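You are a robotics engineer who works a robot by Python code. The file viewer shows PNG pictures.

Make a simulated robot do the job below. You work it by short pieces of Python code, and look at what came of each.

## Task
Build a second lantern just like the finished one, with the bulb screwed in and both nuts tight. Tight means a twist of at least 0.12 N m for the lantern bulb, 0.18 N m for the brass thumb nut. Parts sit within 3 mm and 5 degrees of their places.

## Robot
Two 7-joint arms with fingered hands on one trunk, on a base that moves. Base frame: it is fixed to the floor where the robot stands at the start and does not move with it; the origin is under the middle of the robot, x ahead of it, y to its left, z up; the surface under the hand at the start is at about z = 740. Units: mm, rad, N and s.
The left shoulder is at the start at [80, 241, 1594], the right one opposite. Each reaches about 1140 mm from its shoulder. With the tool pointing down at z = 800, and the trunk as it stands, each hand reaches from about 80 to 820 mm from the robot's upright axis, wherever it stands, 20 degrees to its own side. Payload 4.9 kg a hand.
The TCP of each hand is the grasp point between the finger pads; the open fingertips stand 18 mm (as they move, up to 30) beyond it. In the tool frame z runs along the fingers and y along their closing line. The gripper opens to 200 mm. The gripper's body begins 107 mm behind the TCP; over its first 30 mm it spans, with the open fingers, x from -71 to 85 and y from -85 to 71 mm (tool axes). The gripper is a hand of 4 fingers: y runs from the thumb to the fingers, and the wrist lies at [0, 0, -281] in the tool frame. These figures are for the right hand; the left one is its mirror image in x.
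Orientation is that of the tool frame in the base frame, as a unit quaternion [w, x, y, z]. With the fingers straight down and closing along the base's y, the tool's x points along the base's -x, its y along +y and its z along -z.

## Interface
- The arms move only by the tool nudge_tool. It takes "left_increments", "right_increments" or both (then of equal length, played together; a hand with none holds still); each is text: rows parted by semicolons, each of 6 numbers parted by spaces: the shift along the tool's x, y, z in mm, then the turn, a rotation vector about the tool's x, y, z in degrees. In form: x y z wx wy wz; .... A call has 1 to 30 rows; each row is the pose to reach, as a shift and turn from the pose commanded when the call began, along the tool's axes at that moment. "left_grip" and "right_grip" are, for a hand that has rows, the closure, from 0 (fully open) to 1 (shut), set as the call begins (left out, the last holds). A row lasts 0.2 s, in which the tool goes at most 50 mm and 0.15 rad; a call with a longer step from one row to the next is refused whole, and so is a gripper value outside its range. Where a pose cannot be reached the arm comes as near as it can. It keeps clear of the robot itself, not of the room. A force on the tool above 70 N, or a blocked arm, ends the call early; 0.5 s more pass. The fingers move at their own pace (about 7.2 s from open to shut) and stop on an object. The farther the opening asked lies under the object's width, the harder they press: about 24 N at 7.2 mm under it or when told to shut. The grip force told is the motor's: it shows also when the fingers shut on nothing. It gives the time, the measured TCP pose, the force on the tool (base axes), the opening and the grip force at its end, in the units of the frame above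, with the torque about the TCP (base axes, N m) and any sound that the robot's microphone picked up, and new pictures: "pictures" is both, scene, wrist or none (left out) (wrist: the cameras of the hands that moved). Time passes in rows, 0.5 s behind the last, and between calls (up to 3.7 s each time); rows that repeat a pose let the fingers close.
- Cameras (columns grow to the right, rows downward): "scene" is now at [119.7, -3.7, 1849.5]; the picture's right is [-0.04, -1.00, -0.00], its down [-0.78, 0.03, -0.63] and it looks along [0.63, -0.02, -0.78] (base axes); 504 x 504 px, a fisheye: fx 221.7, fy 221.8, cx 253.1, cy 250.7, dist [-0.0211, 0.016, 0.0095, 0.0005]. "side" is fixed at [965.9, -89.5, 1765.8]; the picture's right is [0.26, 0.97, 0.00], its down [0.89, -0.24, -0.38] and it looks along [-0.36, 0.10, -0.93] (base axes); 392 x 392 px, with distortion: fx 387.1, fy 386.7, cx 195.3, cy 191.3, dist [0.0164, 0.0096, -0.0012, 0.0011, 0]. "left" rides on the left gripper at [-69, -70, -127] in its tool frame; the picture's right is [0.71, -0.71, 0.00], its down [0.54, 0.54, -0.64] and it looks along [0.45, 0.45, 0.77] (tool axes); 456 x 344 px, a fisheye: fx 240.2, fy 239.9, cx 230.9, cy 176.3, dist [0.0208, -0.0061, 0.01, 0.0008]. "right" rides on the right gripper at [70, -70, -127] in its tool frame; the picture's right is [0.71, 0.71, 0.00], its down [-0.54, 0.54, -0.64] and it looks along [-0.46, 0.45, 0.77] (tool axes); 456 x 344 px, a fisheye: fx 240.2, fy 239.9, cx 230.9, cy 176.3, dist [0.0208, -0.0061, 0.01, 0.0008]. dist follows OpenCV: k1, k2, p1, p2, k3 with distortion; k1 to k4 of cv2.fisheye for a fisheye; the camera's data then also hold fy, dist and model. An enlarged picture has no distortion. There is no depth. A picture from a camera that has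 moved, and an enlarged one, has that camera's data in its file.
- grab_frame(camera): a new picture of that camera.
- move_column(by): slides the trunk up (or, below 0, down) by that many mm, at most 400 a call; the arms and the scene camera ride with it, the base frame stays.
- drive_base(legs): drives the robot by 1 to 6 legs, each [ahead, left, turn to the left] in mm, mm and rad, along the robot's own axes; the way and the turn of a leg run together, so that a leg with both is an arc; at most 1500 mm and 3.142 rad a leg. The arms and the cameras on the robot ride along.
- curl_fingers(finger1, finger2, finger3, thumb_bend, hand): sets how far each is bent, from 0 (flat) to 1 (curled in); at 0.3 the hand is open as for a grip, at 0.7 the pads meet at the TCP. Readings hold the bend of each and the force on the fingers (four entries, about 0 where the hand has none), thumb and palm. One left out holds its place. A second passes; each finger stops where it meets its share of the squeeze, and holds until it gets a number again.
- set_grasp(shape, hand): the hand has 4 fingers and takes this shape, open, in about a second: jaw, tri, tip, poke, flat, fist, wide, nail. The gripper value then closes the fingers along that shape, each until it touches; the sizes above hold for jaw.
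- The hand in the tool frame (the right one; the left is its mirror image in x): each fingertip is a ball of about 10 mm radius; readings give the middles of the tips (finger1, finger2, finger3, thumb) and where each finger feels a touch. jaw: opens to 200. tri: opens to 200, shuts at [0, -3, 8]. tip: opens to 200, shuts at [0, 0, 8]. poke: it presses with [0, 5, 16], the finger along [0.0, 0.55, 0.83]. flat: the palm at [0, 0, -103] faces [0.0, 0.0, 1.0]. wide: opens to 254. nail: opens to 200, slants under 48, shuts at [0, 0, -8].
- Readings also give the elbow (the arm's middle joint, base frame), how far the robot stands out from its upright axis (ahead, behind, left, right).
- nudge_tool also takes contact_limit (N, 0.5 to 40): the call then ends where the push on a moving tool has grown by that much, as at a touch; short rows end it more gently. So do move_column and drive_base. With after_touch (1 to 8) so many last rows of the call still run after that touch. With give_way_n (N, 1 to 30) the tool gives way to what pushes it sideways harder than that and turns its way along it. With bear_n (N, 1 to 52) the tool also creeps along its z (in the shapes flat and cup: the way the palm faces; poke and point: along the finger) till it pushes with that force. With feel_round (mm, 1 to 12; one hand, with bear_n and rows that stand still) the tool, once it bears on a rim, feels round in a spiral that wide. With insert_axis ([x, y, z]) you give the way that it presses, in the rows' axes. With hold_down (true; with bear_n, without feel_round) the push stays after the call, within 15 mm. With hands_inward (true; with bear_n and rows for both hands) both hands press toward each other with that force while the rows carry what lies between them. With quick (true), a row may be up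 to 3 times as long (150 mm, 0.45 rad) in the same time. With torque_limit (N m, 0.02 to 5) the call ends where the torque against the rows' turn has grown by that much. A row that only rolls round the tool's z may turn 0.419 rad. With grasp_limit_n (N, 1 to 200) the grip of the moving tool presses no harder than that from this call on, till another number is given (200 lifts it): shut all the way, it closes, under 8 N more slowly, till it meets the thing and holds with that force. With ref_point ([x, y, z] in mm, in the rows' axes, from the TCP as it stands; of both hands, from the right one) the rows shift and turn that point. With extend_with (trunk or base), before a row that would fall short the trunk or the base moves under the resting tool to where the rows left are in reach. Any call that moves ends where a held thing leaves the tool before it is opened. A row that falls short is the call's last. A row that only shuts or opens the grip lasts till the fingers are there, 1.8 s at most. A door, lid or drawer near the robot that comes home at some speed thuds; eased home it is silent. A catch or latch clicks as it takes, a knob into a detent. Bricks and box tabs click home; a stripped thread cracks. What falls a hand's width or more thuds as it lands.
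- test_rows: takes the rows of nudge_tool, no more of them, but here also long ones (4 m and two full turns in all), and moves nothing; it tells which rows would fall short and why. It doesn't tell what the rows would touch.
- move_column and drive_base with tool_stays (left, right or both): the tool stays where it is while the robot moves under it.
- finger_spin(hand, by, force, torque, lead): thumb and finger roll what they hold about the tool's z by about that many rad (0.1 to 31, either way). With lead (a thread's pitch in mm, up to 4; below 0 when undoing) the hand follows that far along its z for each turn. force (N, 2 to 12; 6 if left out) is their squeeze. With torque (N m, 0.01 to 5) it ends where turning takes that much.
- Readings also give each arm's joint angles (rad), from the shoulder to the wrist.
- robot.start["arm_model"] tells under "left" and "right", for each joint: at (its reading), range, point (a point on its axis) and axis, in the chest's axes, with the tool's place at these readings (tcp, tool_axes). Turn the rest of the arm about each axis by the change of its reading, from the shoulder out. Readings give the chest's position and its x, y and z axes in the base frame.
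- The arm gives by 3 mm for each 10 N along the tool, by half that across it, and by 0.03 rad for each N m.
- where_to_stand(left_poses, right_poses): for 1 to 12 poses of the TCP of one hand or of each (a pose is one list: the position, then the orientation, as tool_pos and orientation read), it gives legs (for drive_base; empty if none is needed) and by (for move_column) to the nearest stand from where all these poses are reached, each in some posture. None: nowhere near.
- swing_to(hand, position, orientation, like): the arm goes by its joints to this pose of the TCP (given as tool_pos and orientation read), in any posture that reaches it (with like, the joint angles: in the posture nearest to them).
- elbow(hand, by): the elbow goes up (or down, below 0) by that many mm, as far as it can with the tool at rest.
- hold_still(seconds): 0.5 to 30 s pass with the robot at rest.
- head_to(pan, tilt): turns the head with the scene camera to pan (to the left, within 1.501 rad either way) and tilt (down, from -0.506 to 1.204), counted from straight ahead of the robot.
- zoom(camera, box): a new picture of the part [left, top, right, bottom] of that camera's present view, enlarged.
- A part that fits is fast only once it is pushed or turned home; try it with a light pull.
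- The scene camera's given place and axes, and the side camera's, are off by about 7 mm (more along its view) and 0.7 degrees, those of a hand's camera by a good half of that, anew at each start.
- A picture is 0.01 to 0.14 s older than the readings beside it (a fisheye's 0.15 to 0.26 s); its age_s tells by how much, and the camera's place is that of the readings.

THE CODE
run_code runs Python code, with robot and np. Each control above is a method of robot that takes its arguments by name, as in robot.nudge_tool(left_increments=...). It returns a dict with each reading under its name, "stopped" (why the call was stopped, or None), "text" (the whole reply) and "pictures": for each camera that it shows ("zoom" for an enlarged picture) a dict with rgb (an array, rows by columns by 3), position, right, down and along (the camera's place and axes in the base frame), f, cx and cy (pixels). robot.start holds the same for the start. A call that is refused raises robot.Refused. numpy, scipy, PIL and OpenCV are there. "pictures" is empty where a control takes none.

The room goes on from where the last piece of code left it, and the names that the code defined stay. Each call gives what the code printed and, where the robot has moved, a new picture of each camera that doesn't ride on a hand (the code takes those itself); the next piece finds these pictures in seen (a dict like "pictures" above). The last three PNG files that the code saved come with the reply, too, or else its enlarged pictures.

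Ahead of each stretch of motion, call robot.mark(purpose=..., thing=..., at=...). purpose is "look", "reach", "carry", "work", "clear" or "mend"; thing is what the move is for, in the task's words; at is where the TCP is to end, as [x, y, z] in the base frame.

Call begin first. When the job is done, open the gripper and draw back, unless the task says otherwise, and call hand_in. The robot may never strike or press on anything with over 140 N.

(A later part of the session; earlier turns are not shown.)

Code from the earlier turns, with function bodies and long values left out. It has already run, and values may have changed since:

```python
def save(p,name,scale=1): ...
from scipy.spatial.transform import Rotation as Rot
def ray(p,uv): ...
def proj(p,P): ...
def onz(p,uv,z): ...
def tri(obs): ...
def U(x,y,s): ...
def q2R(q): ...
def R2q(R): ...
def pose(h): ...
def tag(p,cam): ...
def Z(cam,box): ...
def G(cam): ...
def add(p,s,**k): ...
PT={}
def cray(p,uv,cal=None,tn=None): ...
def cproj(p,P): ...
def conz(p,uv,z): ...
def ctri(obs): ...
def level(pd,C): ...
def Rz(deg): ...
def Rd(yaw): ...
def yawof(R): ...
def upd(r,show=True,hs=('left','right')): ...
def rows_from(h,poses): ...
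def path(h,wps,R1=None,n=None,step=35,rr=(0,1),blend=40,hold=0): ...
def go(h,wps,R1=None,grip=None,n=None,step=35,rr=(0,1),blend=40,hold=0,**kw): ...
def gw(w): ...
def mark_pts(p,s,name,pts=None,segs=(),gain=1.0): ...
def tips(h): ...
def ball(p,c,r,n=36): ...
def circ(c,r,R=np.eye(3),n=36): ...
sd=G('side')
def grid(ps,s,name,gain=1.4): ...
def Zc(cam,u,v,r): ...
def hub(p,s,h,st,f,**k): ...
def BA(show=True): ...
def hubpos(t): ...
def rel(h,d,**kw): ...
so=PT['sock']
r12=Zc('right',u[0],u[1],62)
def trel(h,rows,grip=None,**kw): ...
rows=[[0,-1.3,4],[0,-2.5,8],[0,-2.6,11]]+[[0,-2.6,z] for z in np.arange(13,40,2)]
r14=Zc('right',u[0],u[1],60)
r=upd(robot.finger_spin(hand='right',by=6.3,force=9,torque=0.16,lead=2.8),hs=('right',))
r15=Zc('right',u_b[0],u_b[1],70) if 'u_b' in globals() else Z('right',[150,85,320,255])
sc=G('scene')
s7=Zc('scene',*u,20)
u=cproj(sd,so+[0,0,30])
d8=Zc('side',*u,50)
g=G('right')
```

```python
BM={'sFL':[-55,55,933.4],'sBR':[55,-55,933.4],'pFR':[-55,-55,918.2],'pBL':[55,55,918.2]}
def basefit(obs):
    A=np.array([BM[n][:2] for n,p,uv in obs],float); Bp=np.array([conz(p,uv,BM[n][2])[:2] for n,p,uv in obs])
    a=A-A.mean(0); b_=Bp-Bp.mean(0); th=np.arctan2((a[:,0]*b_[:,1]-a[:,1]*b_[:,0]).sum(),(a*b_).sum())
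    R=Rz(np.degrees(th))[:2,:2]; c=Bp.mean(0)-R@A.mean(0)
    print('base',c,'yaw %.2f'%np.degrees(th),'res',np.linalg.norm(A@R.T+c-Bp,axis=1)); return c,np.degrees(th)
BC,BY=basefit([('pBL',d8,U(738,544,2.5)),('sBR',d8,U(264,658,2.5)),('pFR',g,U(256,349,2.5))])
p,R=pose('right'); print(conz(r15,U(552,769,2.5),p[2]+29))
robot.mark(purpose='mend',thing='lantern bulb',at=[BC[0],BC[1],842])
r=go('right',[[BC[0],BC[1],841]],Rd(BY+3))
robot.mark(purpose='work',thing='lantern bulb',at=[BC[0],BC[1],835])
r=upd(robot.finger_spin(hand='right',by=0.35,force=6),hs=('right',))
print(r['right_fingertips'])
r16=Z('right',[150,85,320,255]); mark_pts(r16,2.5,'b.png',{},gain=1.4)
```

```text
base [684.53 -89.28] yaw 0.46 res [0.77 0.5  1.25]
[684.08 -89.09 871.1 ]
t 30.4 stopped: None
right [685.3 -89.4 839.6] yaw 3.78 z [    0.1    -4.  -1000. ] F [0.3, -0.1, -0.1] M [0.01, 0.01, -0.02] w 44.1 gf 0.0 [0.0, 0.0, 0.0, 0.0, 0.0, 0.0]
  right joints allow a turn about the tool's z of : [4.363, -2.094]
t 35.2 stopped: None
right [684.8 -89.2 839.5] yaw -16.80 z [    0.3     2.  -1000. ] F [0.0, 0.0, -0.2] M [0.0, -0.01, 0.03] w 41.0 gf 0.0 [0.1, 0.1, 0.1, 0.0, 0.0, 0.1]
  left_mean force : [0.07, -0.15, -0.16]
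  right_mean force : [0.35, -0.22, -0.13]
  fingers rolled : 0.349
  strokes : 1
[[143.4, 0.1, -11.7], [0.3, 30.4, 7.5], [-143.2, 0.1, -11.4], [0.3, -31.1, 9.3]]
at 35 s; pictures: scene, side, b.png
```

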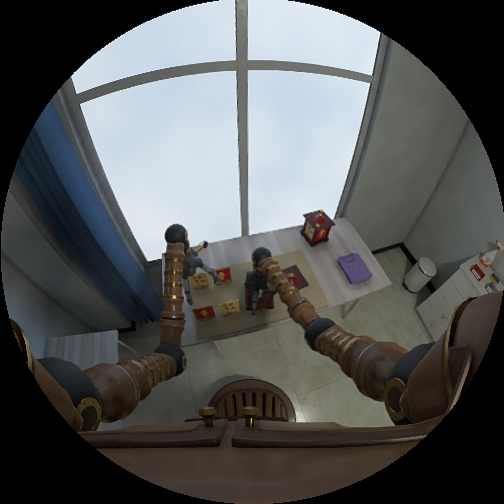

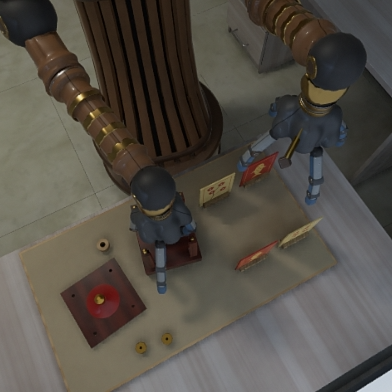

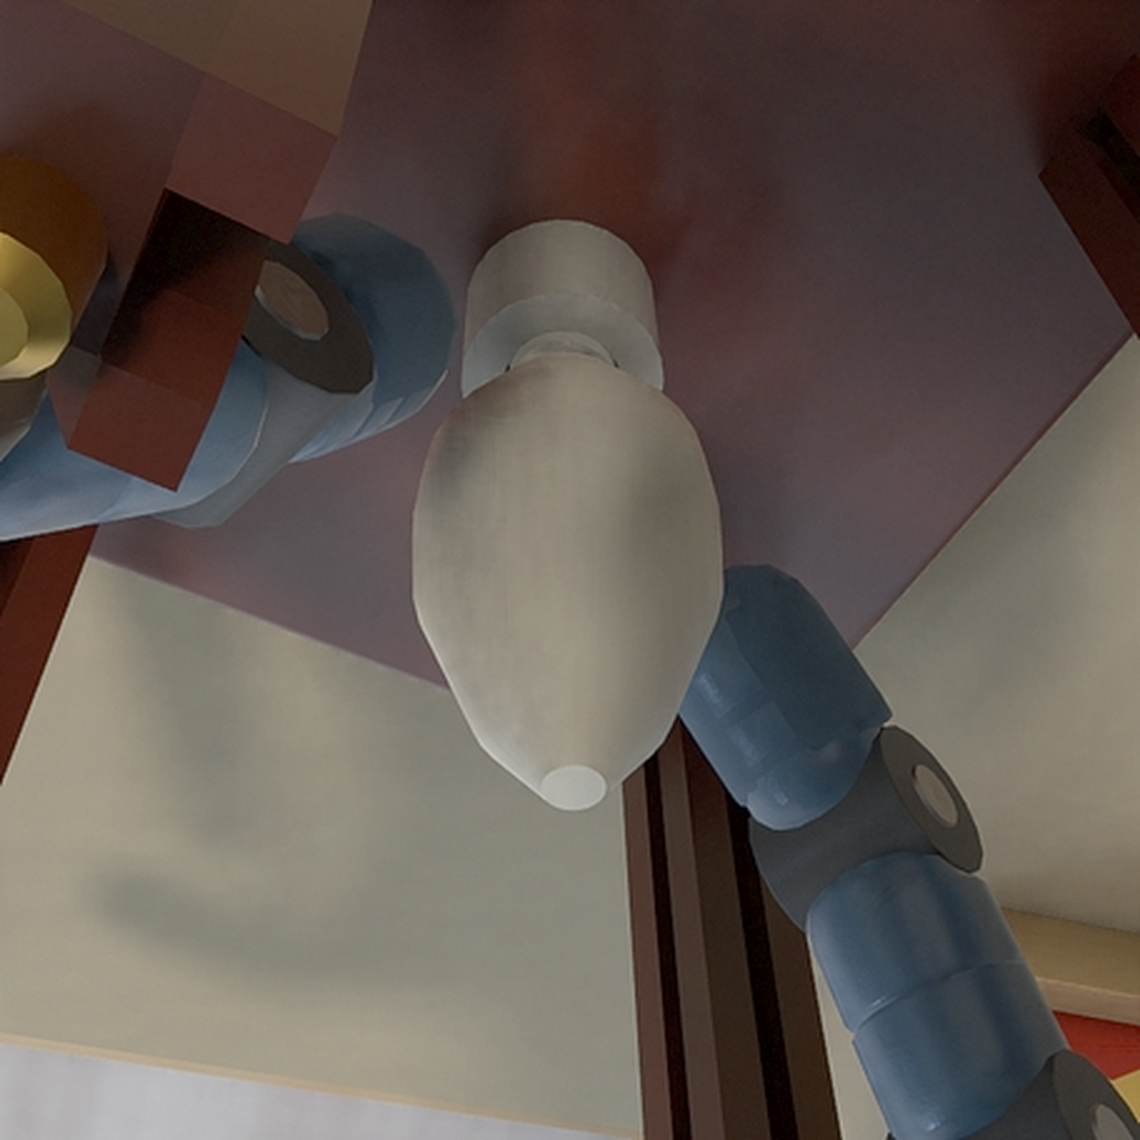

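```python
def bw(x,y,z): return np.array([*(BC+Rz(BY)[:2,:2]@[x,y]),z])
def gold(p,P,rad):
    u=cproj(p,P); a=p['rgb'].astype(float); m=(a[...,0]>70)&(a[...,1]>0.62*a[...,0])&(a[...,2]<0.55*a[...,1])
    yy,xx=np.mgrid[:a.shape[0],:a.shape[1]]; m&=np.hypot(xx-u[0],yy-u[1])<rad
    from scipy.ndimage import binary_fill_holes
    m=binary_fill_holes(m)
    return (np.array([xx[m].mean(),yy[m].mean()]),int(m.sum())) if m.sum()>10 else (None,0)
def base_quick():
    u=cproj(sd,bw(0,0,870)); p=Zc('side',*u,50); out={}
    for n,zz in(('pBL',915.5),('sBR',923),('pFR',915.5),('sFL',923)):
        c,k=gold(p,bw(BM[n][0],BM[n][1],zz),22)
        if c is not None: out[n]=((Rz(-BY)@(conz(p,c,zz)-bw(BM[n][0],BM[n][1],zz)))[:2].round(1).tolist(),k)
    return out
def turn_rows(deg,dz=0,n=None,rate=14,dxy=(0,0)):
    n=n or int(np.ceil(abs(deg)/rate)); return [[dxy[0]*k/n,dxy[1]*k/n,dz*k/n,0,0,deg*k/n] for k in range(1,n+1)]
def q(h,rows,grip=None,**kw):
    rows=[list(r)+[0]*(6-len(r)) for r in rows]
    a={h+'_increments':'; '.join(' '.join('%.3f'%v for v in r) for r in rows)}
    if grip is not None: a[h+'_grip']=grip
    r=upd(robot.nudge_tool(**a,**kw),show=False); p,R=pose(h)
    print('t',r['time_s'],p,'yaw %.1f'%yawof(R),'F',r[h+'_force'],'M',r[h+'_moment'],'w',r[h+'_width'],r[h+'_finger forces'][1::3],r.get(h+'_touch',[None]*4)[1::2],(r['stopped'] or '')[:90],[(k,v) for k,v in r.items() if 'sound' in k or 'heard' in k])
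    return r
print(base_quick())
back=BY+22-yawof(pose('right')[1]); pics=[]
for i in range(4):
    r=q('right',([[0,0,0]] if i else [])+turn_rows(-back,dz=-0.5 if i else 0,rate=15),grip=gw(41) if i else None); back=44
    r=q('right',[[0,0,0]]+turn_rows(44,dz=0.85,rate=11),grip=1,grasp_limit_n=10,torque_limit=0.12)
    print(base_quick()); pics.append(Z('right',[185,100,285,225]))
    if r['stopped']: break
grid(pics,570,'a.png')
```

```text
{'pBL': ([1.8, 0.5], 16), 'sBR': ([0.5, -0.0], 140), 'pFR': ([-1.2, -0.2], 31), 'sFL': ([-3.3, 2.2], 30)}
t 36.2 [684.1 -88.9 840.7] yaw 22.8 F [-0.1, 1.2, -0.5] M [-0.01, -0.04, 0.01] w 41.3 [0.0, 0.0] [None, None]  []
t 38.4 [684.  -88.9 840.1] yaw -21.6 F [-0.9, 0.3, 0.6] M [-0.03, -0.01, 0.01] w 28.6 [9.4, 9.7] [[-0.5, 18.0, 7.0], [-1.0, -15.8, 7.7]]  []
{'pBL': ([1.9, 0.4], 16), 'sBR': ([0.5, -0.1], 139), 'sFL': ([-3.4, 1.9], 33)}
t 40.5 [684.3 -89.4 840.4] yaw 22.8 F [0.0, -0.1, -0.9] M [0.02, 0.01, 0.0] w 39.5 [0.0, 0.0] [None, None]  []
t 42.6 [684.2 -88.9 839.6] yaw -21.7 F [-2.2, 0.6, -0.1] M [-0.03, -0.02, 0.03] w 28.1 [9.5, 9.6] [[0.5, 18.3, 8.4], [-0.3, -16.4, 7.3]]  []
{'pBL': ([2.1, 0.3], 16), 'sBR': ([0.5, -0.1], 141), 'sFL': ([-3.6, 1.9], 30)}
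t 44.7 [684.2 -89.4 839.6] yaw 22.7 F [0.5, -0.4, 0.5] M [0.02, 0.0, 0.0] w 39.6 [0.1, 0.0] [None, None]  []
t 46.8 [684.2 -89.3 838.5] yaw -21.3 F [-2.4, 0.0, -0.1] M [0.0, 0.03, 0.02] w 28.3 [9.2, 9.4] [[0.3, 18.2, 8.5], [0.6, -15.2, 8.4]]  []
{'pBL': ([2.0, 0.5], 19), 'sBR': ([0.6, -0.0], 143), 'sFL': ([-3.6, 2.0], 29)}
t 49.0 [683.6 -88.8 840. ] yaw 22.6 F [-0.8, -0.5, 0.1] M [0.01, 0.01, 0.01] w 40.6 [0.0, 0.0] [None, None]  []
t 51.3 [683.3 -88.8 840.4] yaw -21.3 F [-0.6, 1.7, 0.0] M [0.01, 0.04, 0.0] w 29.3 [10.3, 8.9] [[-0.1, 17.9, 7.6], [-0.9, -16.1, 7.0]]  []
{'pBL': ([1.9, 0.6], 18), 'sBR': ([0.5, 0.0], 140), 'sFL': ([-3.7, 2.2], 24)}
at 51 s; pictures: scene, side, a.png
```

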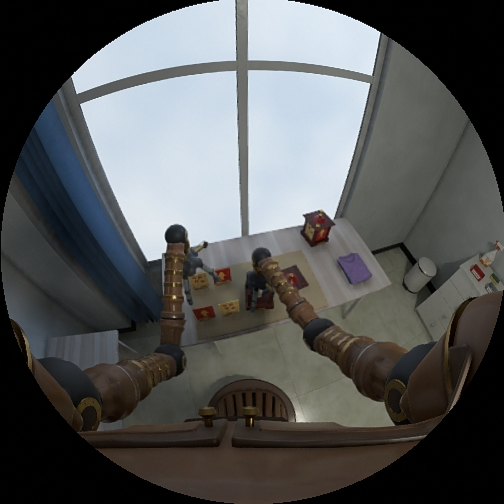

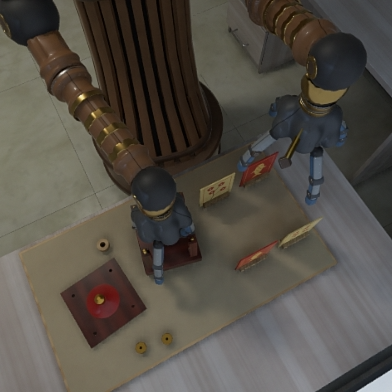

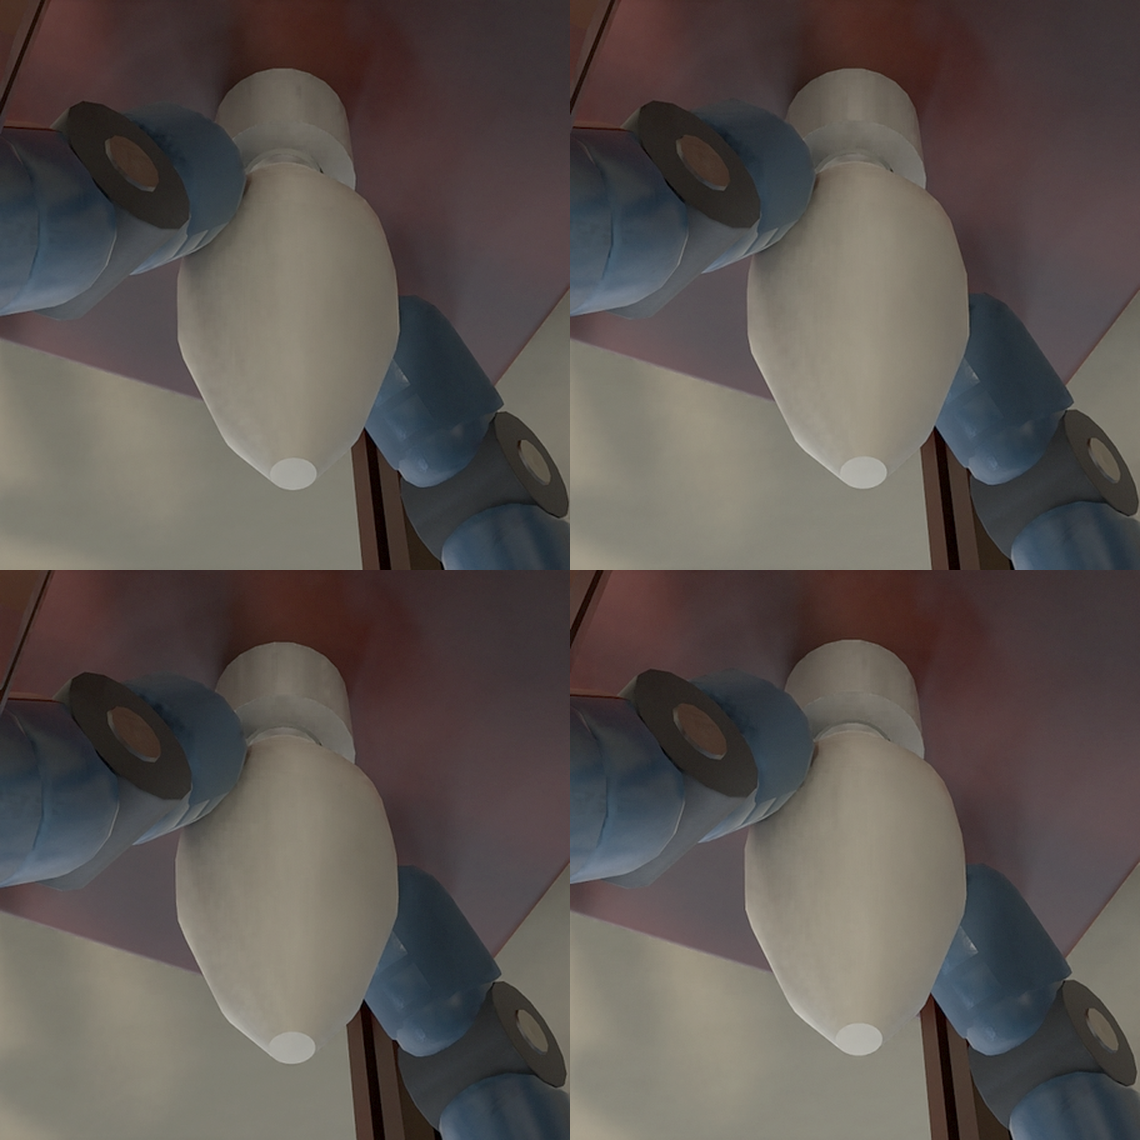

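```python
def capzoom():
    g=G('right'); u=cproj(g,bw(0,0,800)); return Zc('right',u[0],u[1]-4,22)
def crop(p,f=0.5):
    n=p['rgb'].shape[0]; a=int(n*(1-f)/2); return {'rgb':p['rgb'][a:n-a,a:n-a]}
def stroke(tl=0.12):
    back=BY+22-yawof(pose('right')[1])
    r=q('right',[[0,0,0]]+turn_rows(-back,dz=-0.5,rate=15),grip=gw(41))
    return q('right',[[0,0,0]]+turn_rows(44,dz=1.0,rate=11),grip=1,grasp_limit_n=10,torque_limit=tl)
pics=[capzoom()]
for i in range(6):
    r=stroke()
    if i%2==1 or r['stopped']: pics.append(capzoom()); print(base_quick())
    if r['stopped']: break
grid([crop(p) for p in pics],570,'a.png')
```

```text
t 53.4 [683.3 -89.2 840.3] yaw 22.5 F [0.0, 0.4, -0.3] M [-0.02, 0.03, 0.02] w 39.7 [0.0, 0.0] [None, None]  []
t 55.5 [684.6 -88.4 837.5] yaw -22.0 F [-0.3, 2.3, -0.3] M [0.07, -0.04, 0.0] w 29.5 [10.0, 7.5] [[0.1, 16.6, 7.9], [-0.3, -16.3, 7.0]]  []
t 57.6 [683.3 -88.2 838.1] yaw 23.0 F [0.8, -0.5, -0.6] M [0.0, -0.03, 0.02] w 41.9 [0.0, 0.1] [None, None]  []
t 59.8 [684.1 -88.3 838.3] yaw -21.4 F [-0.3, 1.8, 0.1] M [0.03, 0.0, 0.01] w 30.0 [9.2, 7.2] [[1.3, 17.2, 7.6], [-0.4, -15.9, 7.1]]  []
{'pBL': ([2.1, 0.4], 18), 'sBR': ([0.5, -0.1], 139), 'pFR': ([-2.4, 3.1], 18), 'sFL': ([-3.2, 1.8], 37)}
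t 61.9 [684.4 -89.4 839.1] yaw 23.0 F [-0.3, 0.8, -0.1] M [0.0, -0.04, 0.03] w 41.8 [0.1, 0.0] [None, None]  []
t 64.2 [683.3 -89.5 837.7] yaw -21.6 F [-0.8, 3.3, 0.6] M [0.05, -0.01, 0.01] w 29.8 [10.4, 8.4] [[-0.3, 17.4, 7.4], [-1.2, -17.3, 6.7]]  []
t 66.3 [684.4 -89.9 836.2] yaw 23.1 F [-0.8, -0.6, -2.0] M [0.02, -0.01, 0.01] w 41.6 [0.0, 0.0] [None, None]  []
t 68.6 [684.  -87.6 835.9] yaw -21.4 F [-0.3, 3.1, -0.3] M [0.08, 0.01, 0.03] w 30.3 [9.1, 6.2] [[0.6, 16.2, 8.5], [1.0, -16.1, 7.5]]  []
{'pBL': ([2.0, 0.2], 18), 'sBR': ([0.5, -0.2], 138), 'pFR': ([-2.8, 4.3], 17), 'sFL': ([-3.0, 1.7], 41)}
t 70.7 [684.  -88.8 837.1] yaw 23.0 F [0.4, -0.1, 0.5] M [-0.03, 0.05, -0.01] w 40.0 [0.1, 0.0] [None, None]  []
t 72.8 [683.2 -88.7 836.8] yaw -21.6 F [2.7, 0.5, 0.4] M [0.06, -0.01, -0.01] w 29.6 [10.8, 8.5] [[0.0, 18.3, 6.9], [0.0, -15.7, 6.2]]  []
t 74.8 [683.1 -91.  836.9] yaw 23.1 F [-0.5, 0.5, -1.3] M [0.02, -0.03, 0.0] w 40.4 [0.0, 0.0] [None, None]  []
t 76.9 [684.  -88.7 836.1] yaw -21.3 F [-1.1, 0.0, 2.1] M [-0.03, 0.05, 0.03] w 29.1 [9.3, 9.7] [[0.2, 18.5, 8.2], [-1.4, -15.9, 7.4]]  []
{'pBL': ([2.2, 0.0], 15), 'sBR': ([0.5, -0.2], 138), 'pFR': ([-1.9, -0.6], 11), 'sFL': ([-3.2, 1.7], 37)}
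at 77 s; pictures: scene, side, a.png
```

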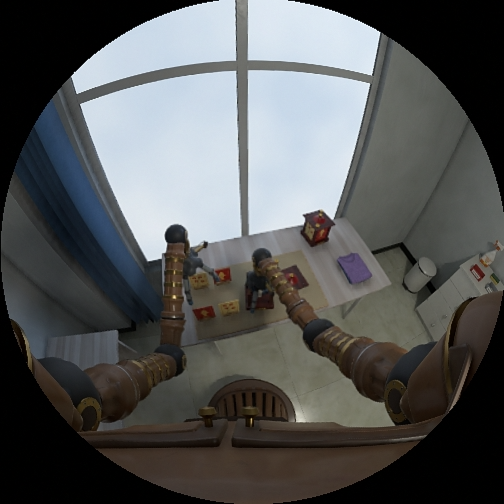

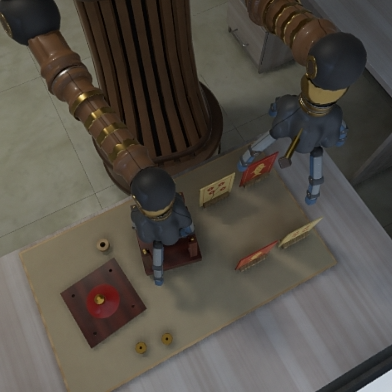

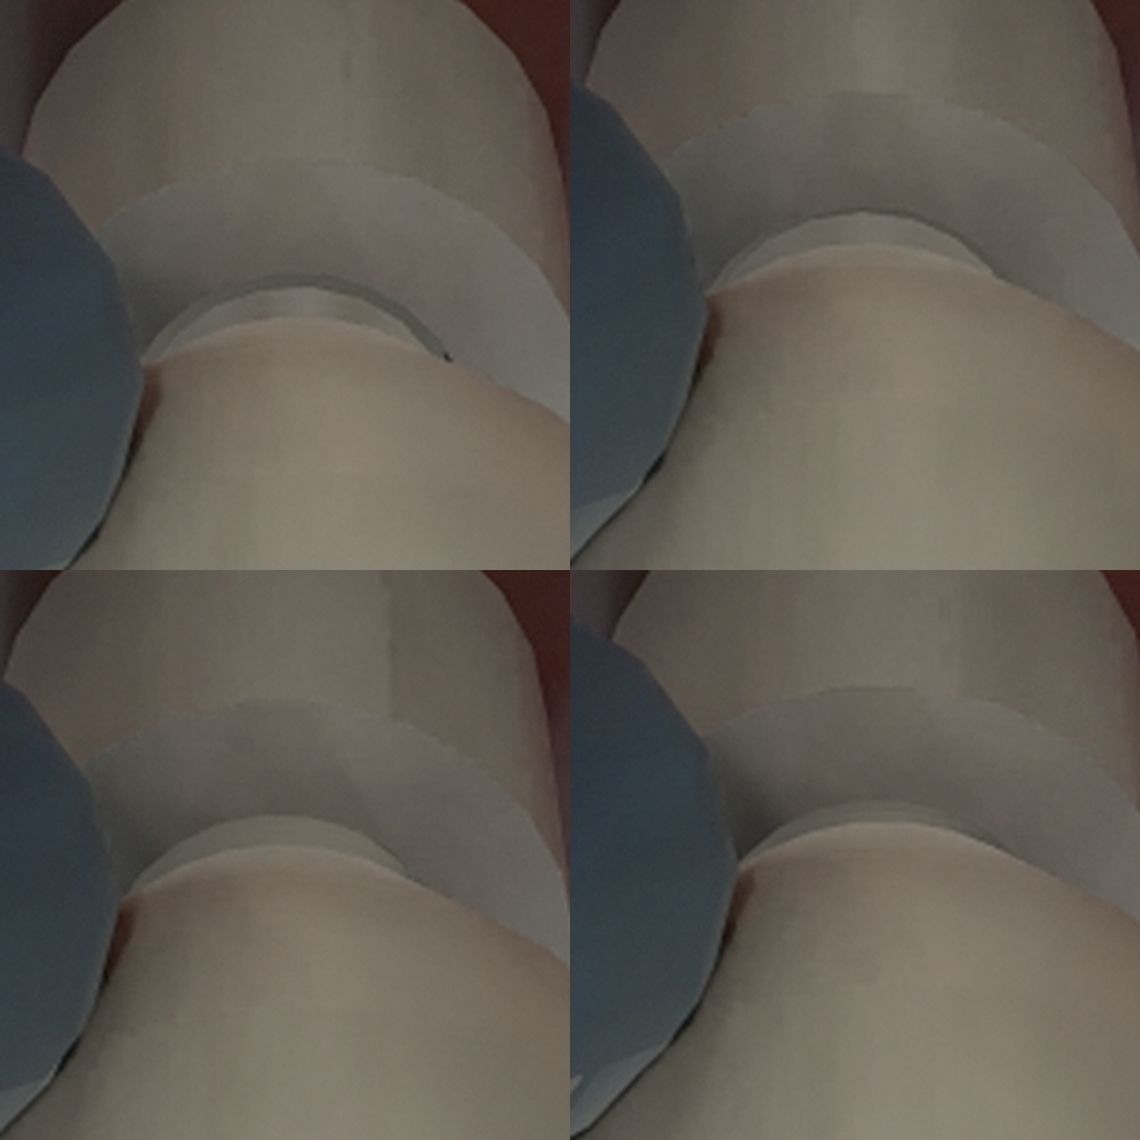

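```python
def stroke(tl=0.09,dxy=(0,0)):
    back=BY+22-yawof(pose('right')[1])
    r=q('right',[[0,0,0]]+turn_rows(-back,dz=-0.3,rate=15,dxy=dxy),grip=gw(41))
    return q('right',[[0,0,0]]+turn_rows(44,dz=0.65,rate=9),grip=1,grasp_limit_n=10,torque_limit=tl)
pics=[capzoom()]
for i in range(9):
    r=stroke(); bq=base_quick(); print(bq['sBR'])
    stop=r['stopped'] or abs(bq['sBR'][0][1])>1.5 or r['right_moment'][2]>0.08
    if i%3==2 or stop: pics.append(capzoom())
    if stop: break
grid([crop(p) for p in pics],570,'a.png'); print(r['right_elbow'],r['right_joint angles'])
```

```text
t 79.1 [683.3 -90.4 837.1] yaw 22.6 F [-0.8, 0.7, 0.1] M [-0.03, -0.02, -0.01] w 40.3 [0.1, 0.0] [None, None]  []
t 81.4 [683.9 -88.5 835.8] yaw -21.8 F [-1.1, 2.5, 2.8] M [0.01, -0.01, 0.04] w 29.9 [9.8, 8.6] [[-0.3, 17.0, 6.7], [-0.4, -16.1, 7.5]]  []
([0.5, -0.2], 140)
t 83.7 [685.6 -89.9 837. ] yaw 22.8 F [0.4, 0.1, -0.6] M [-0.01, 0.02, 0.02] w 41.0 [0.0, 0.1] [None, None]  []
t 86.2 [684.5 -89.3 835.5] yaw -21.6 F [1.4, 1.7, 2.3] M [0.01, -0.07, 0.03] w 28.1 [10.9, 9.5] [[1.3, 16.2, 8.3], [0.0, -15.9, 7.0]]  []
([0.5, -0.2], 136)
t 88.2 [683.3 -89.  835.6] yaw 22.7 F [0.1, 0.2, 0.5] M [0.0, 0.0, 0.02] w 41.8 [0.1, 0.2] [None, None]  []
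t 90.6 [683.7 -88.2 836.4] yaw -21.4 F [0.0, 0.8, -0.1] M [-0.01, 0.01, 0.06] w 29.8 [9.2, 8.3] [[0.7, 17.8, 7.1], [-0.8, -17.3, 7.9]]  []
([0.5, -0.2], 138)
t 92.7 [684.  -88.7 834.1] yaw 22.6 F [0.3, 0.5, 0.0] M [0.02, 0.03, -0.03] w 41.9 [0.0, 0.0] [None, None]  []
t 95.3 [685.8 -88.6 834.5] yaw -21.6 F [-0.9, -0.1, 0.0] M [0.04, 0.06, 0.03] w 29.2 [9.0, 9.0] [[-0.2, 16.9, 6.6], [0.7, -16.0, 6.7]]  []
([0.6, -0.2], 142)
t 97.4 [684.2 -90.5 833.2] yaw 22.7 F [0.1, -1.1, -0.7] M [0.03, 0.02, 0.01] w 41.8 [0.0, 0.1] [None, None]  []
t 99.9 [683.2 -88.8 833.6] yaw -21.7 F [-1.6, 2.4, 0.7] M [0.05, 0.02, -0.01] w 29.5 [9.6, 7.7] [[0.5, 17.0, 8.4], [-1.0, -16.0, 6.3]]  []
([0.6, -0.2], 140)
t 102.0 [684.7 -89.1 833.9] yaw 23.2 F [-0.2, -0.1, 1.1] M [0.02, 0.0, 0.02] w 41.7 [0.0, 0.0] [None, None]  []
t 104.8 [683.4 -88.5 832. ] yaw -21.2 F [-1.3, 1.1, 0.2] M [0.02, 0.02, 0.05] w 32.3 [8.3, 8.2] [[-0.2, 17.0, 7.4], [0.4, -16.0, 6.7]]  []
([0.6, -0.2], 141)
t 107.3 [684.3 -90.2 834.4] yaw 22.5 F [0.0, -0.4, -0.1] M [-0.02, -0.02, 0.0] w 41.3 [0.0, 0.1] [None, None]  []
t 109.6 [684.9 -90.5 832.9] yaw -21.7 F [1.2, 1.9, -0.1] M [0.04, -0.05, 0.02] w 30.5 [10.3, 7.7] [[0.6, 17.7, 6.8], [-0.1, -16.4, 6.5]]  []
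([0.6, -0.3], 140)
t 111.7 [683.5 -90.2 834.1] yaw 22.7 F [-0.7, -0.4, 0.6] M [-0.02, -0.03, 0.01] w 41.0 [0.0, 0.0] [None, None]  []
t 113.9 [683.8 -89.7 830. ] yaw -21.8 F [-3.3, 1.5, 0.8] M [-0.03, 0.04, 0.02] w 28.1 [9.5, 8.9] [[-0.5, 19.2, 7.0], [-0.9, -15.1, 8.5]]  []
([0.7, -0.3], 146)
t 116.0 [686.1 -90.5 832.4] yaw 23.0 F [0.5, -0.2, -0.1] M [0.02, 0.02, 0.01] w 41.6 [0.0, 0.0] [None, None]  []
t 118.5 [684.5 -90.2 830.4] yaw -21.4 F [0.5, 1.7, -0.4] M [0.07, 0.01, 0.02] w 30.1 [9.9, 7.3] [[-0.1, 17.9, 8.3], [0.9, -16.7, 6.9]]  []
([0.7, -0.2], 138)
[301.7, -231.7, 1206.7] [0.063, 0.431, -0.511, 1.072, 0.206, -1.449, -0.812]
at 119 s; pictures: scene, side, a.png
```

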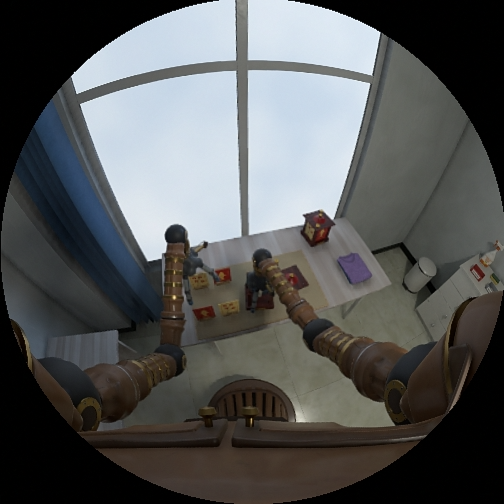

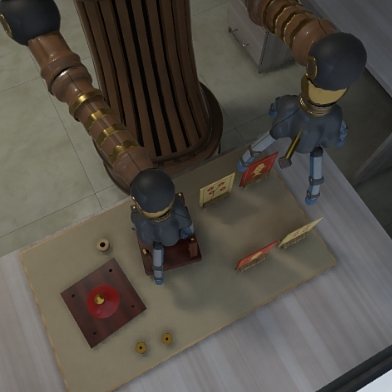

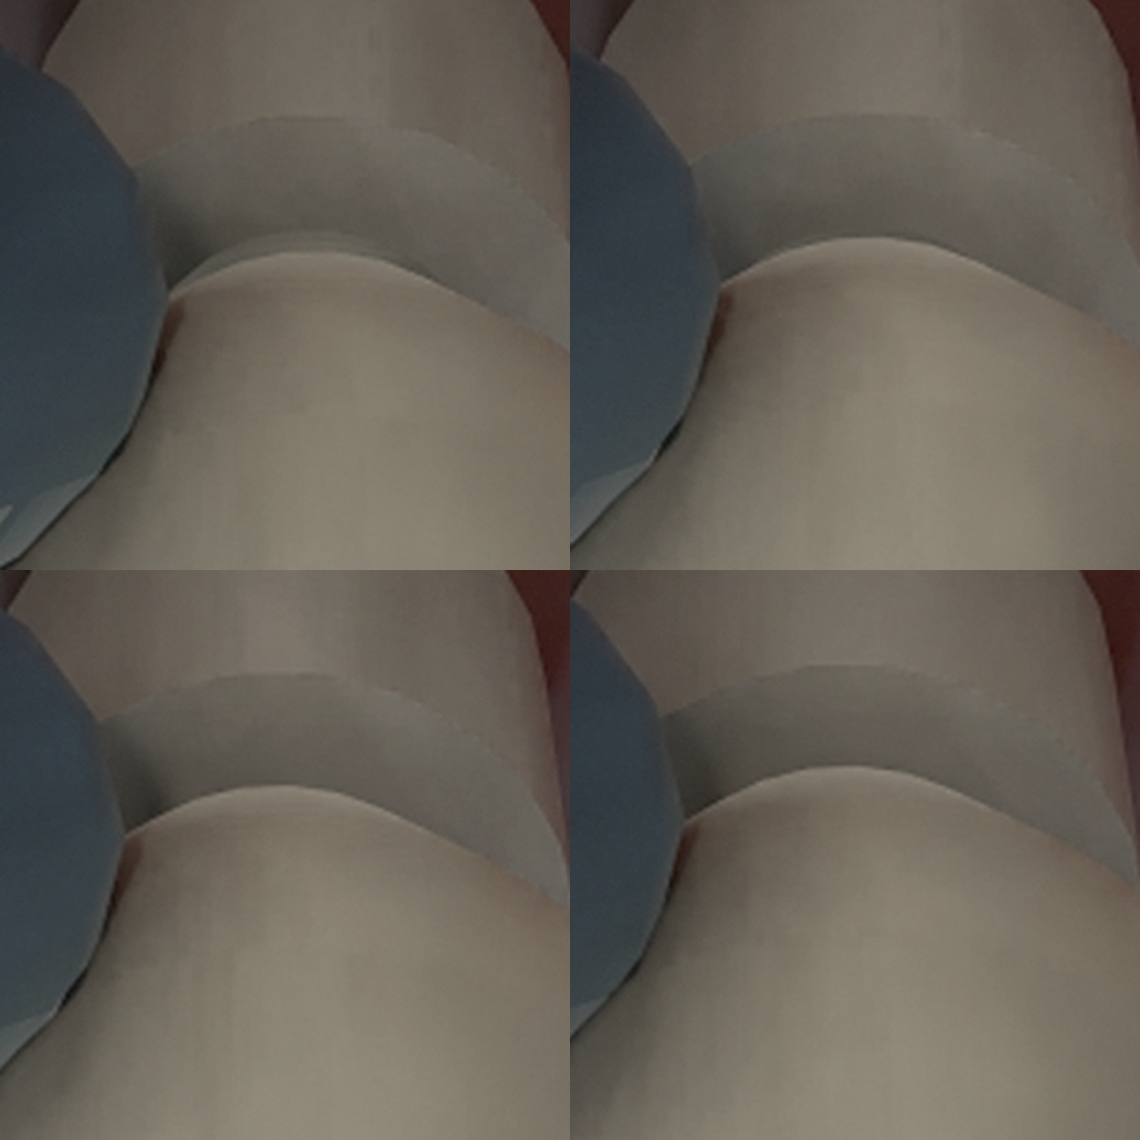

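```python
def stroke(tl=0.09,dxy=(0,0)):
    back=BY+22-yawof(pose('right')[1])
    r=q('right',[[0,0,0]]+turn_rows(-back,dz=-0.55,rate=15,dxy=dxy),grip=gw(41))
    return q('right',[[0,0,0]]+turn_rows(44,dz=0.65,rate=9),grip=1,grasp_limit_n=10,torque_limit=tl)
pics=[capzoom()]
for i in range(9):
    r=stroke(dxy=(0,0.3) if i==0 else (0,0)); bq=base_quick(); print(bq['sBR'])
    stop=r['stopped'] or abs(bq['sBR'][0][1])>1.5 or r['right_moment'][2]>0.08
    if i%3==2 or stop: pics.append(capzoom())
    if stop: break
grid([crop(p) for p in pics],570,'a.png')
```

```text
t 120.6 [685.5 -89.2 832.8] yaw 23.0 F [0.7, -0.5, 0.8] M [-0.04, 0.0, -0.01] w 41.1 [0.0, 0.0] [None, None]  []
t 123.2 [685.7 -90.5 831.5] yaw -21.0 F [1.0, -1.7, 0.6] M [-0.05, 0.01, 0.19] w 27.4 [9.5, 10.6] [[3.0, 18.2, 7.5], [1.1, -15.6, 7.4]] stopped in row 6 (right hand): the torque grew by the amount asked; the commanded pose is  []
([0.7, -0.2], 136)
at 123 s; pictures: scene, side, a.png
```

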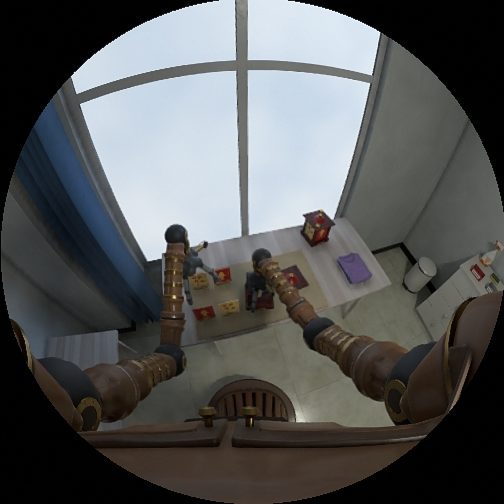

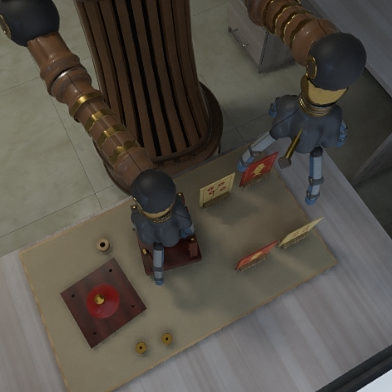

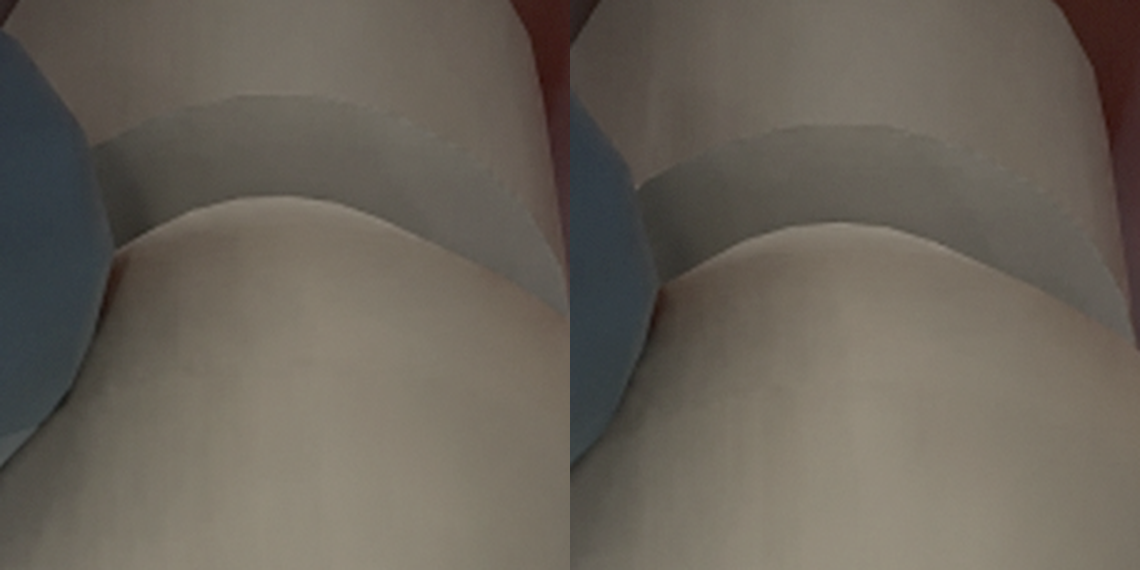

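```python
r=upd(robot.hold_still(seconds=0.5),hs=('right',))
# groove geometry from the close views of the front right post
pairs={'outL':((272,613),(159,125)),'gL':((355,696),(300,251)),'gLroot':((428,613),(425,124)),'gRroot':((692,612),(875,124)),'gR':((763,694),(990,248)),'in_tip':((557,893),(633,547)),'in_L':((488,825),(519,441)),'in_R':((629,825),(757,441)),'in_back':((559,753),(641,337)),'narL_out':((392,701),(362,239)),'narL_in':((459,769),(471,333)),'narR_in':((654,768),(795,331)),'narR_out':((722,701),(908,236))}
add(r14,2.5,pFR=(665,239)); 
for n,(a,b_) in pairs.items():
    X,res=ctri([(r12,U(*a,2.5)),(r14,U(*b_,2.5))]); X2=conz(r12,U(*a,2.5),911)
    print(n,Rz(-12.2)@(X2-PT['pFR']),'tri z',X[2].round(1))
print(ctri([(r12,U(564,659,2.5)),(r14,U(665,239,2.5))]))
Lc=np.array([1112,-505,845.]); nrm=Rz(20.2)@[0,-1,0]; alg=Rz(20.2)@[-1,0,0]
for tcp,az,tilt,yaw in (([800,-830,990],-35,30,-15),([780,-860,980],-40,35,-20),([800,-880,1000],-35,45,-20)):
    R=Rot.from_rotvec(np.radians(tilt)*(Rz(az)@[0,-1,0])).as_matrix()@Rd(yaw); tcp=np.array(tcp,float)
    c=tcp+R@[70,-70,-127]; w=tcp+R@[0,0,-281]; dn=(c-Lc)@nrm-55
    pp=dict(g); pp.update(position=c,right=R@[.707,.707,0],down=R@[-.54,.54,-.64],along=R@[-.455,.455,.766])
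    print(c,'wrist',np.linalg.norm(w-[80,-241,1594]).round(),'dn',dn.round(),'hid w',(8*((c-Lc)@alg)/dn).round(),'hid h',((c[2]-911)/(dn-30)*30).round(),proj(pp,Lc))
    print(robot.test_rows(right_increments=rows_from('right',[(bw(0,0,1000),Rd(-10)),(tcp,R)]))['text'])
```

```text
t 123.8 stopped: None
right [685.6 -90.4 831.5] yaw -20.87 z [    2.     -0.4 -1000. ] F [0.6, -1.4, -0.2] M [-0.09, 0.02, 0.18] w 27.5 gf 10.0 [0.0, 9.5, 0.0, 0.1, 10.5, 0.0]
  left_mean force : [0.08, 0.52, 0.1]
  right_mean force : [0.2, -1.54, 0.01]
  right_touch : [None, [1.7, 17.6, 8.8], None, [1.0, -16.2, 8.2]]
outL [ 9.   -8.86 -7.24] tri z 918.2
gL [ 9.06 -4.   -7.24] tri z 916.6
gLroot [ 4.18 -4.   -7.24] tri z 916.0
gRroot [-4.02  4.22 -7.24] tri z 913.1
gR [-4.    9.06 -7.24] tri z 912.9
in_tip [ 9.04  8.98 -7.24] tri z 915.3
in_L [ 9.02  4.31 -7.24] tri z 914.8
in_R [ 4.31  9.07 -7.24] tri z 913.8
in_back [ 4.32  4.34 -7.24] tri z 914.5
narL_out [ 8.04 -2.67 -7.24] tri z 913.0
narL_in [ 8.1   1.55 -7.24] tri z 910.8
narR_in [ 1.69  7.96 -7.24] tri z 909.2
narR_out [-2.49  7.97 -7.24] tri z 909.0
(array([ 642.62, -152.23,  920.81]), [0.61, 0.61])
[ 666.84 -846.29 1079.07] wrist 869.0 dn 112.0 hid w 38.0 hid h 62.0 [313.19 256.98]
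every row is in reach
right fingertips at the last pose, as now bent (base frame): [[697.0, -809.0, 931.0], [803.0, -808.0, 978.0], [896.0, -854.0, 1039.0], [791.0, -854.0, 987.0]]
[ 640.27 -859.88 1060.04] wrist 863.0 dn 115.0 hid w 39.0 hid h 52.0 [335.15 270.63]
every row is in reach
right fingertips at the last pose, as now bent (base frame): [[683.0, -834.0, 913.0], [785.0, -839.0, 967.0], [870.0, -889.0, 1038.0], [769.0, -883.0, 978.0]]
[ 648.59 -878.64 1054.8 ] wrist 862.0 dn 136.0 hid w 33.0 hid h 41.0 [359.19 256.68]
every row is in reach
right fingertips at the last pose, as now bent (base frame): [[716.0, -861.0, 917.0], [807.0, -860.0, 988.0], [879.0, -903.0, 1075.0], [789.0, -904.0, 999.0]]
at 124 s; pictures: scene, side
```

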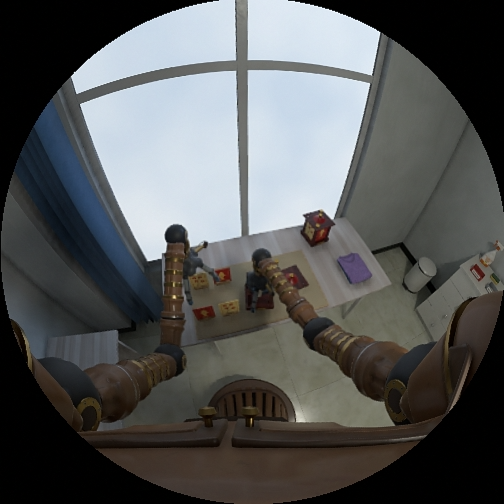

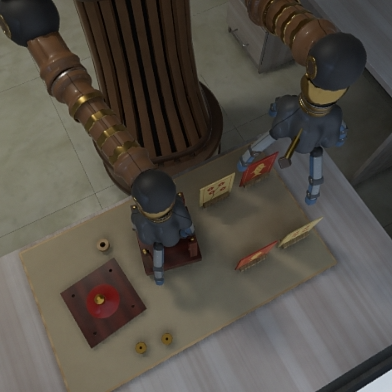

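```python
def Rp(yaw,tilt):  # panel grasp: lean about the pinch axis, raising the tool's -x side
    return Rd(yaw)@Rot.from_euler('y',-tilt,degrees=True).as_matrix()
print('raised side z:',(Rp(-78,18)@[-120,0,5]))
R_look=Rot.from_rotvec(np.radians(25)*(Rz(-35)@[0,-1,0])).as_matrix()@Rd(10); P_look=np.array([770,-815,985.])
pB=(PT['B1']+PT['B2'])/2; print(pB)
print(robot.test_rows(left_increments=rows_from('left',[(pB+[0,0,-6],Rp(-78,18)),(pB+[0,0,190],Rp(-78,18)),(bw(55,0,1068),Rp(-90,18)),(bw(55,0,903),Rp(-90,18))]))['text'])
robot.mark(purpose='clear',thing='lantern bulb',at=[685,-89,1000])
r=q('right',[[0,0,0]],grip=gw(48))
r=go('right',[bw(0,0,990)],Rd(0),rr=(0,0.5),step=40)
u=cproj(sd,bw(0,0,860)); d9=Zc('side',*u,50); mark_pts(d9,2.5,'a.png',{n:bw(*v) for n,v in BM.items()},gain=1.5)
g=G('right'); u=cproj(g,bw(0,0,890)); r17=Zc('right',u[0],u[1],95); mark_pts(r17,2.5,'b.png',{n:bw(*v) for n,v in BM.items()},gain=1.5)
```

```text
raised side z: [  24.05 -113.14   32.33]
[575.04 197.55 877.21]
left hand would fall short: row 3, 4 (row 3: the arm would meet the other arm; short by 177.0 mm and 0.105 rad; the last pose is in reach with the trunk moved by 50.0 mm; with extend_with the robot looks for a place from which the rows are in reach)
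left fingertips at the last pose, as now bent (base frame): [[738.0, -195.0, 930.0], [848.0, -90.0, 896.0], [738.0, 14.0, 862.0], [628.0, -90.0, 896.0]]
t 125.3 [685.6 -90.  831.5] yaw -21.1 F [0.9, 0.6, 0.6] M [0.0, -0.01, 0.05] w 49.1 [0.0, 0.0] [None, None]  []
t 127.4 stopped: None
right [684.4 -89.  988.8] yaw -0.00 z [    2.    -2. -1000.] F [0.5, -0.4, 0.8] M [0.01, -0.01, 0.01] w 49.1 gf 0.0 [0.1, 0.0, 0.0, 0.1, 0.0, 0.0]
  right joints allow a turn about the tool's z of : [4.363, -2.443]
at 127 s; pictures: scene, side, a.png, b.png
```

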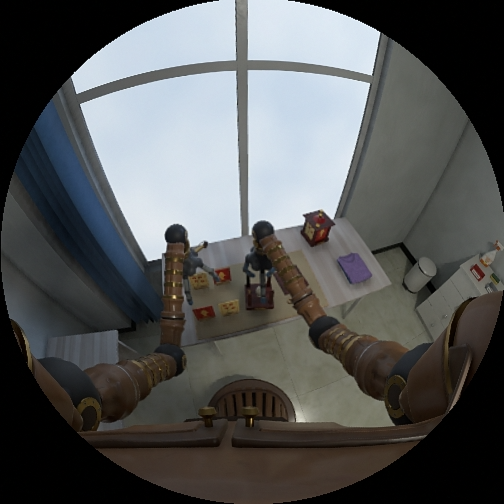

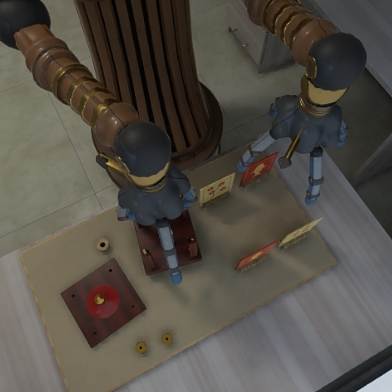

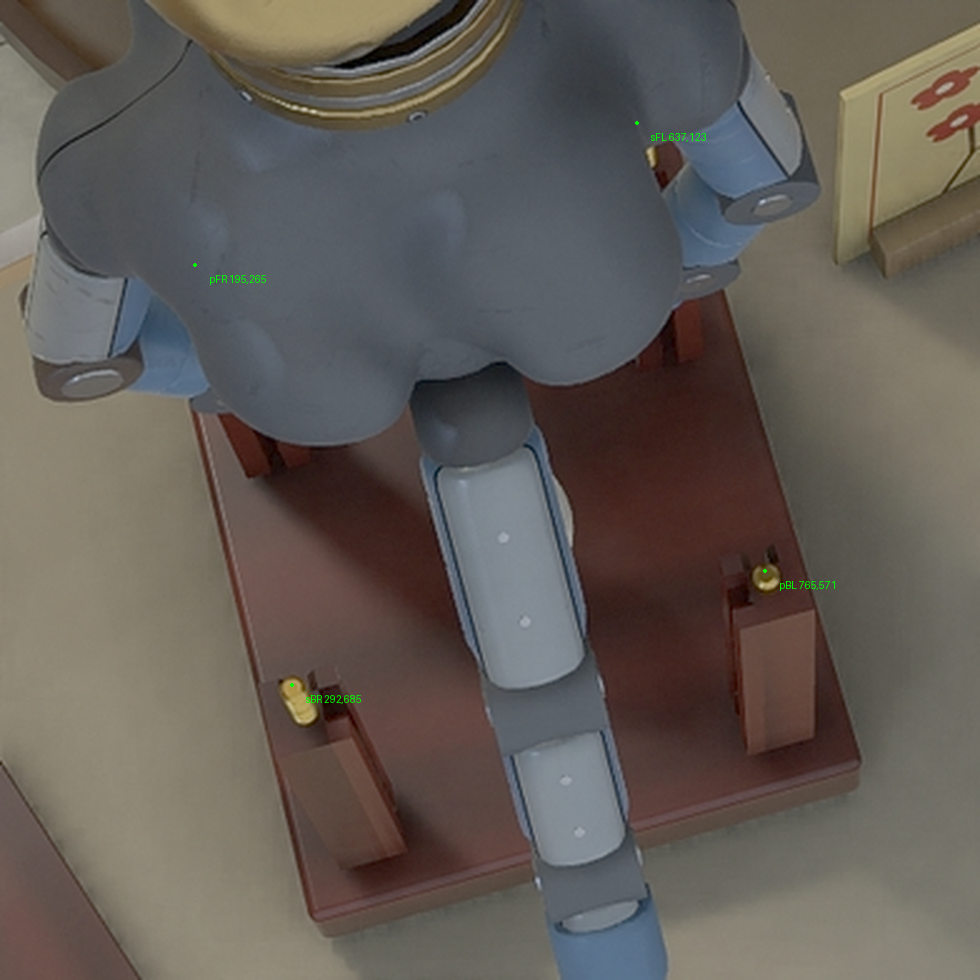

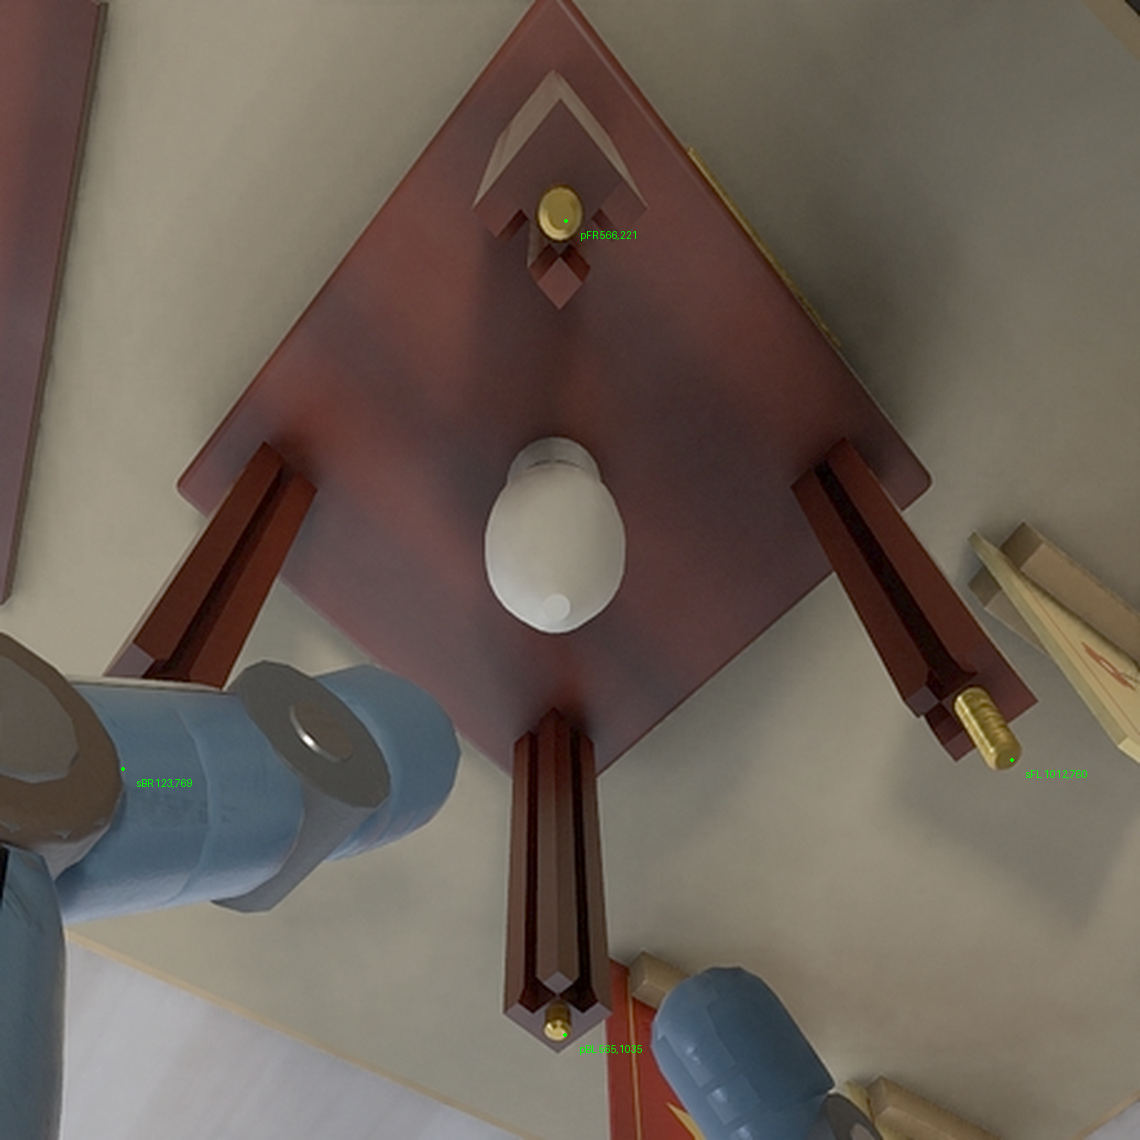

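```python
add(r17,2.5,qFR=(560,215),qFL=(1006,755),qBL=(557,1031),bulb2=(555,607)); add(d9,2.5,qBL=(765,574),qBR=(292,688))
def go2(pl,pr,gl=None,gr=None,**kw):
    a={'left_increments':rows_from('left',pl),'right_increments':rows_from('right',pr)}
    if gl is not None: a['left_grip']=gl
    if gr is not None: a['right_grip']=gr
    return upd(robot.nudge_tool(**a,**kw))
robot.mark(purpose='reach',thing='fish panel',at=list(pB+[0,0,-6]))
upd(robot.set_grasp(shape='tip',hand='left'),show=False)
robot.mark(purpose='look',thing='finished lantern',at=list(P_look))
r=go2(path('left',[pB+[0,0,100],pB+[0,0,35]],Rp(-78,18),n=28,rr=(0,0.8)),path('right',[P_look],R_look,n=28),gl=gw(30))
g=G('right'); u=cproj(g,Lc); print(u); r18=Zc('right',u[0],u[1],45); mark_pts(r18,2,'a.png',{},gain=1.4)
gl_=G('left'); mark_pts(gl_,2.5,'b.png',{k:PT[k] for k in('A1','A2','B1','B2','C1','D1','D2')},gain=1.4)
```

```text
t 135.0 stopped: None
left [572.8 199.7 912.6] yaw -78.11 z [  61.2 -304.  -950.7] F [-0.5, 0.3, 0.3] M [-0.01, -0.01, 0.0] w 29.9 gf 0.0 [0.0, 0.0, 0.0, 0.1, 0.0, 0.0]
right [ 765.8 -817.4  986.1] yaw 7.06 z [ 344.4 -244.6 -906.4] F [-0.3, 0.5, -0.3] M [0.0, 0.02, 0.0] w 49.1 gf 0.2 [0.0, 0.0, 0.0, 0.0, 0.0, 0.0]
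  left joints allow a turn about the tool's z of : [3.142, -2.793]
  right joints allow a turn about the tool's z of : [5.585, -0.698]
[218.62 266.97]
at 135 s; pictures: scene, side, a.png, b.png
```

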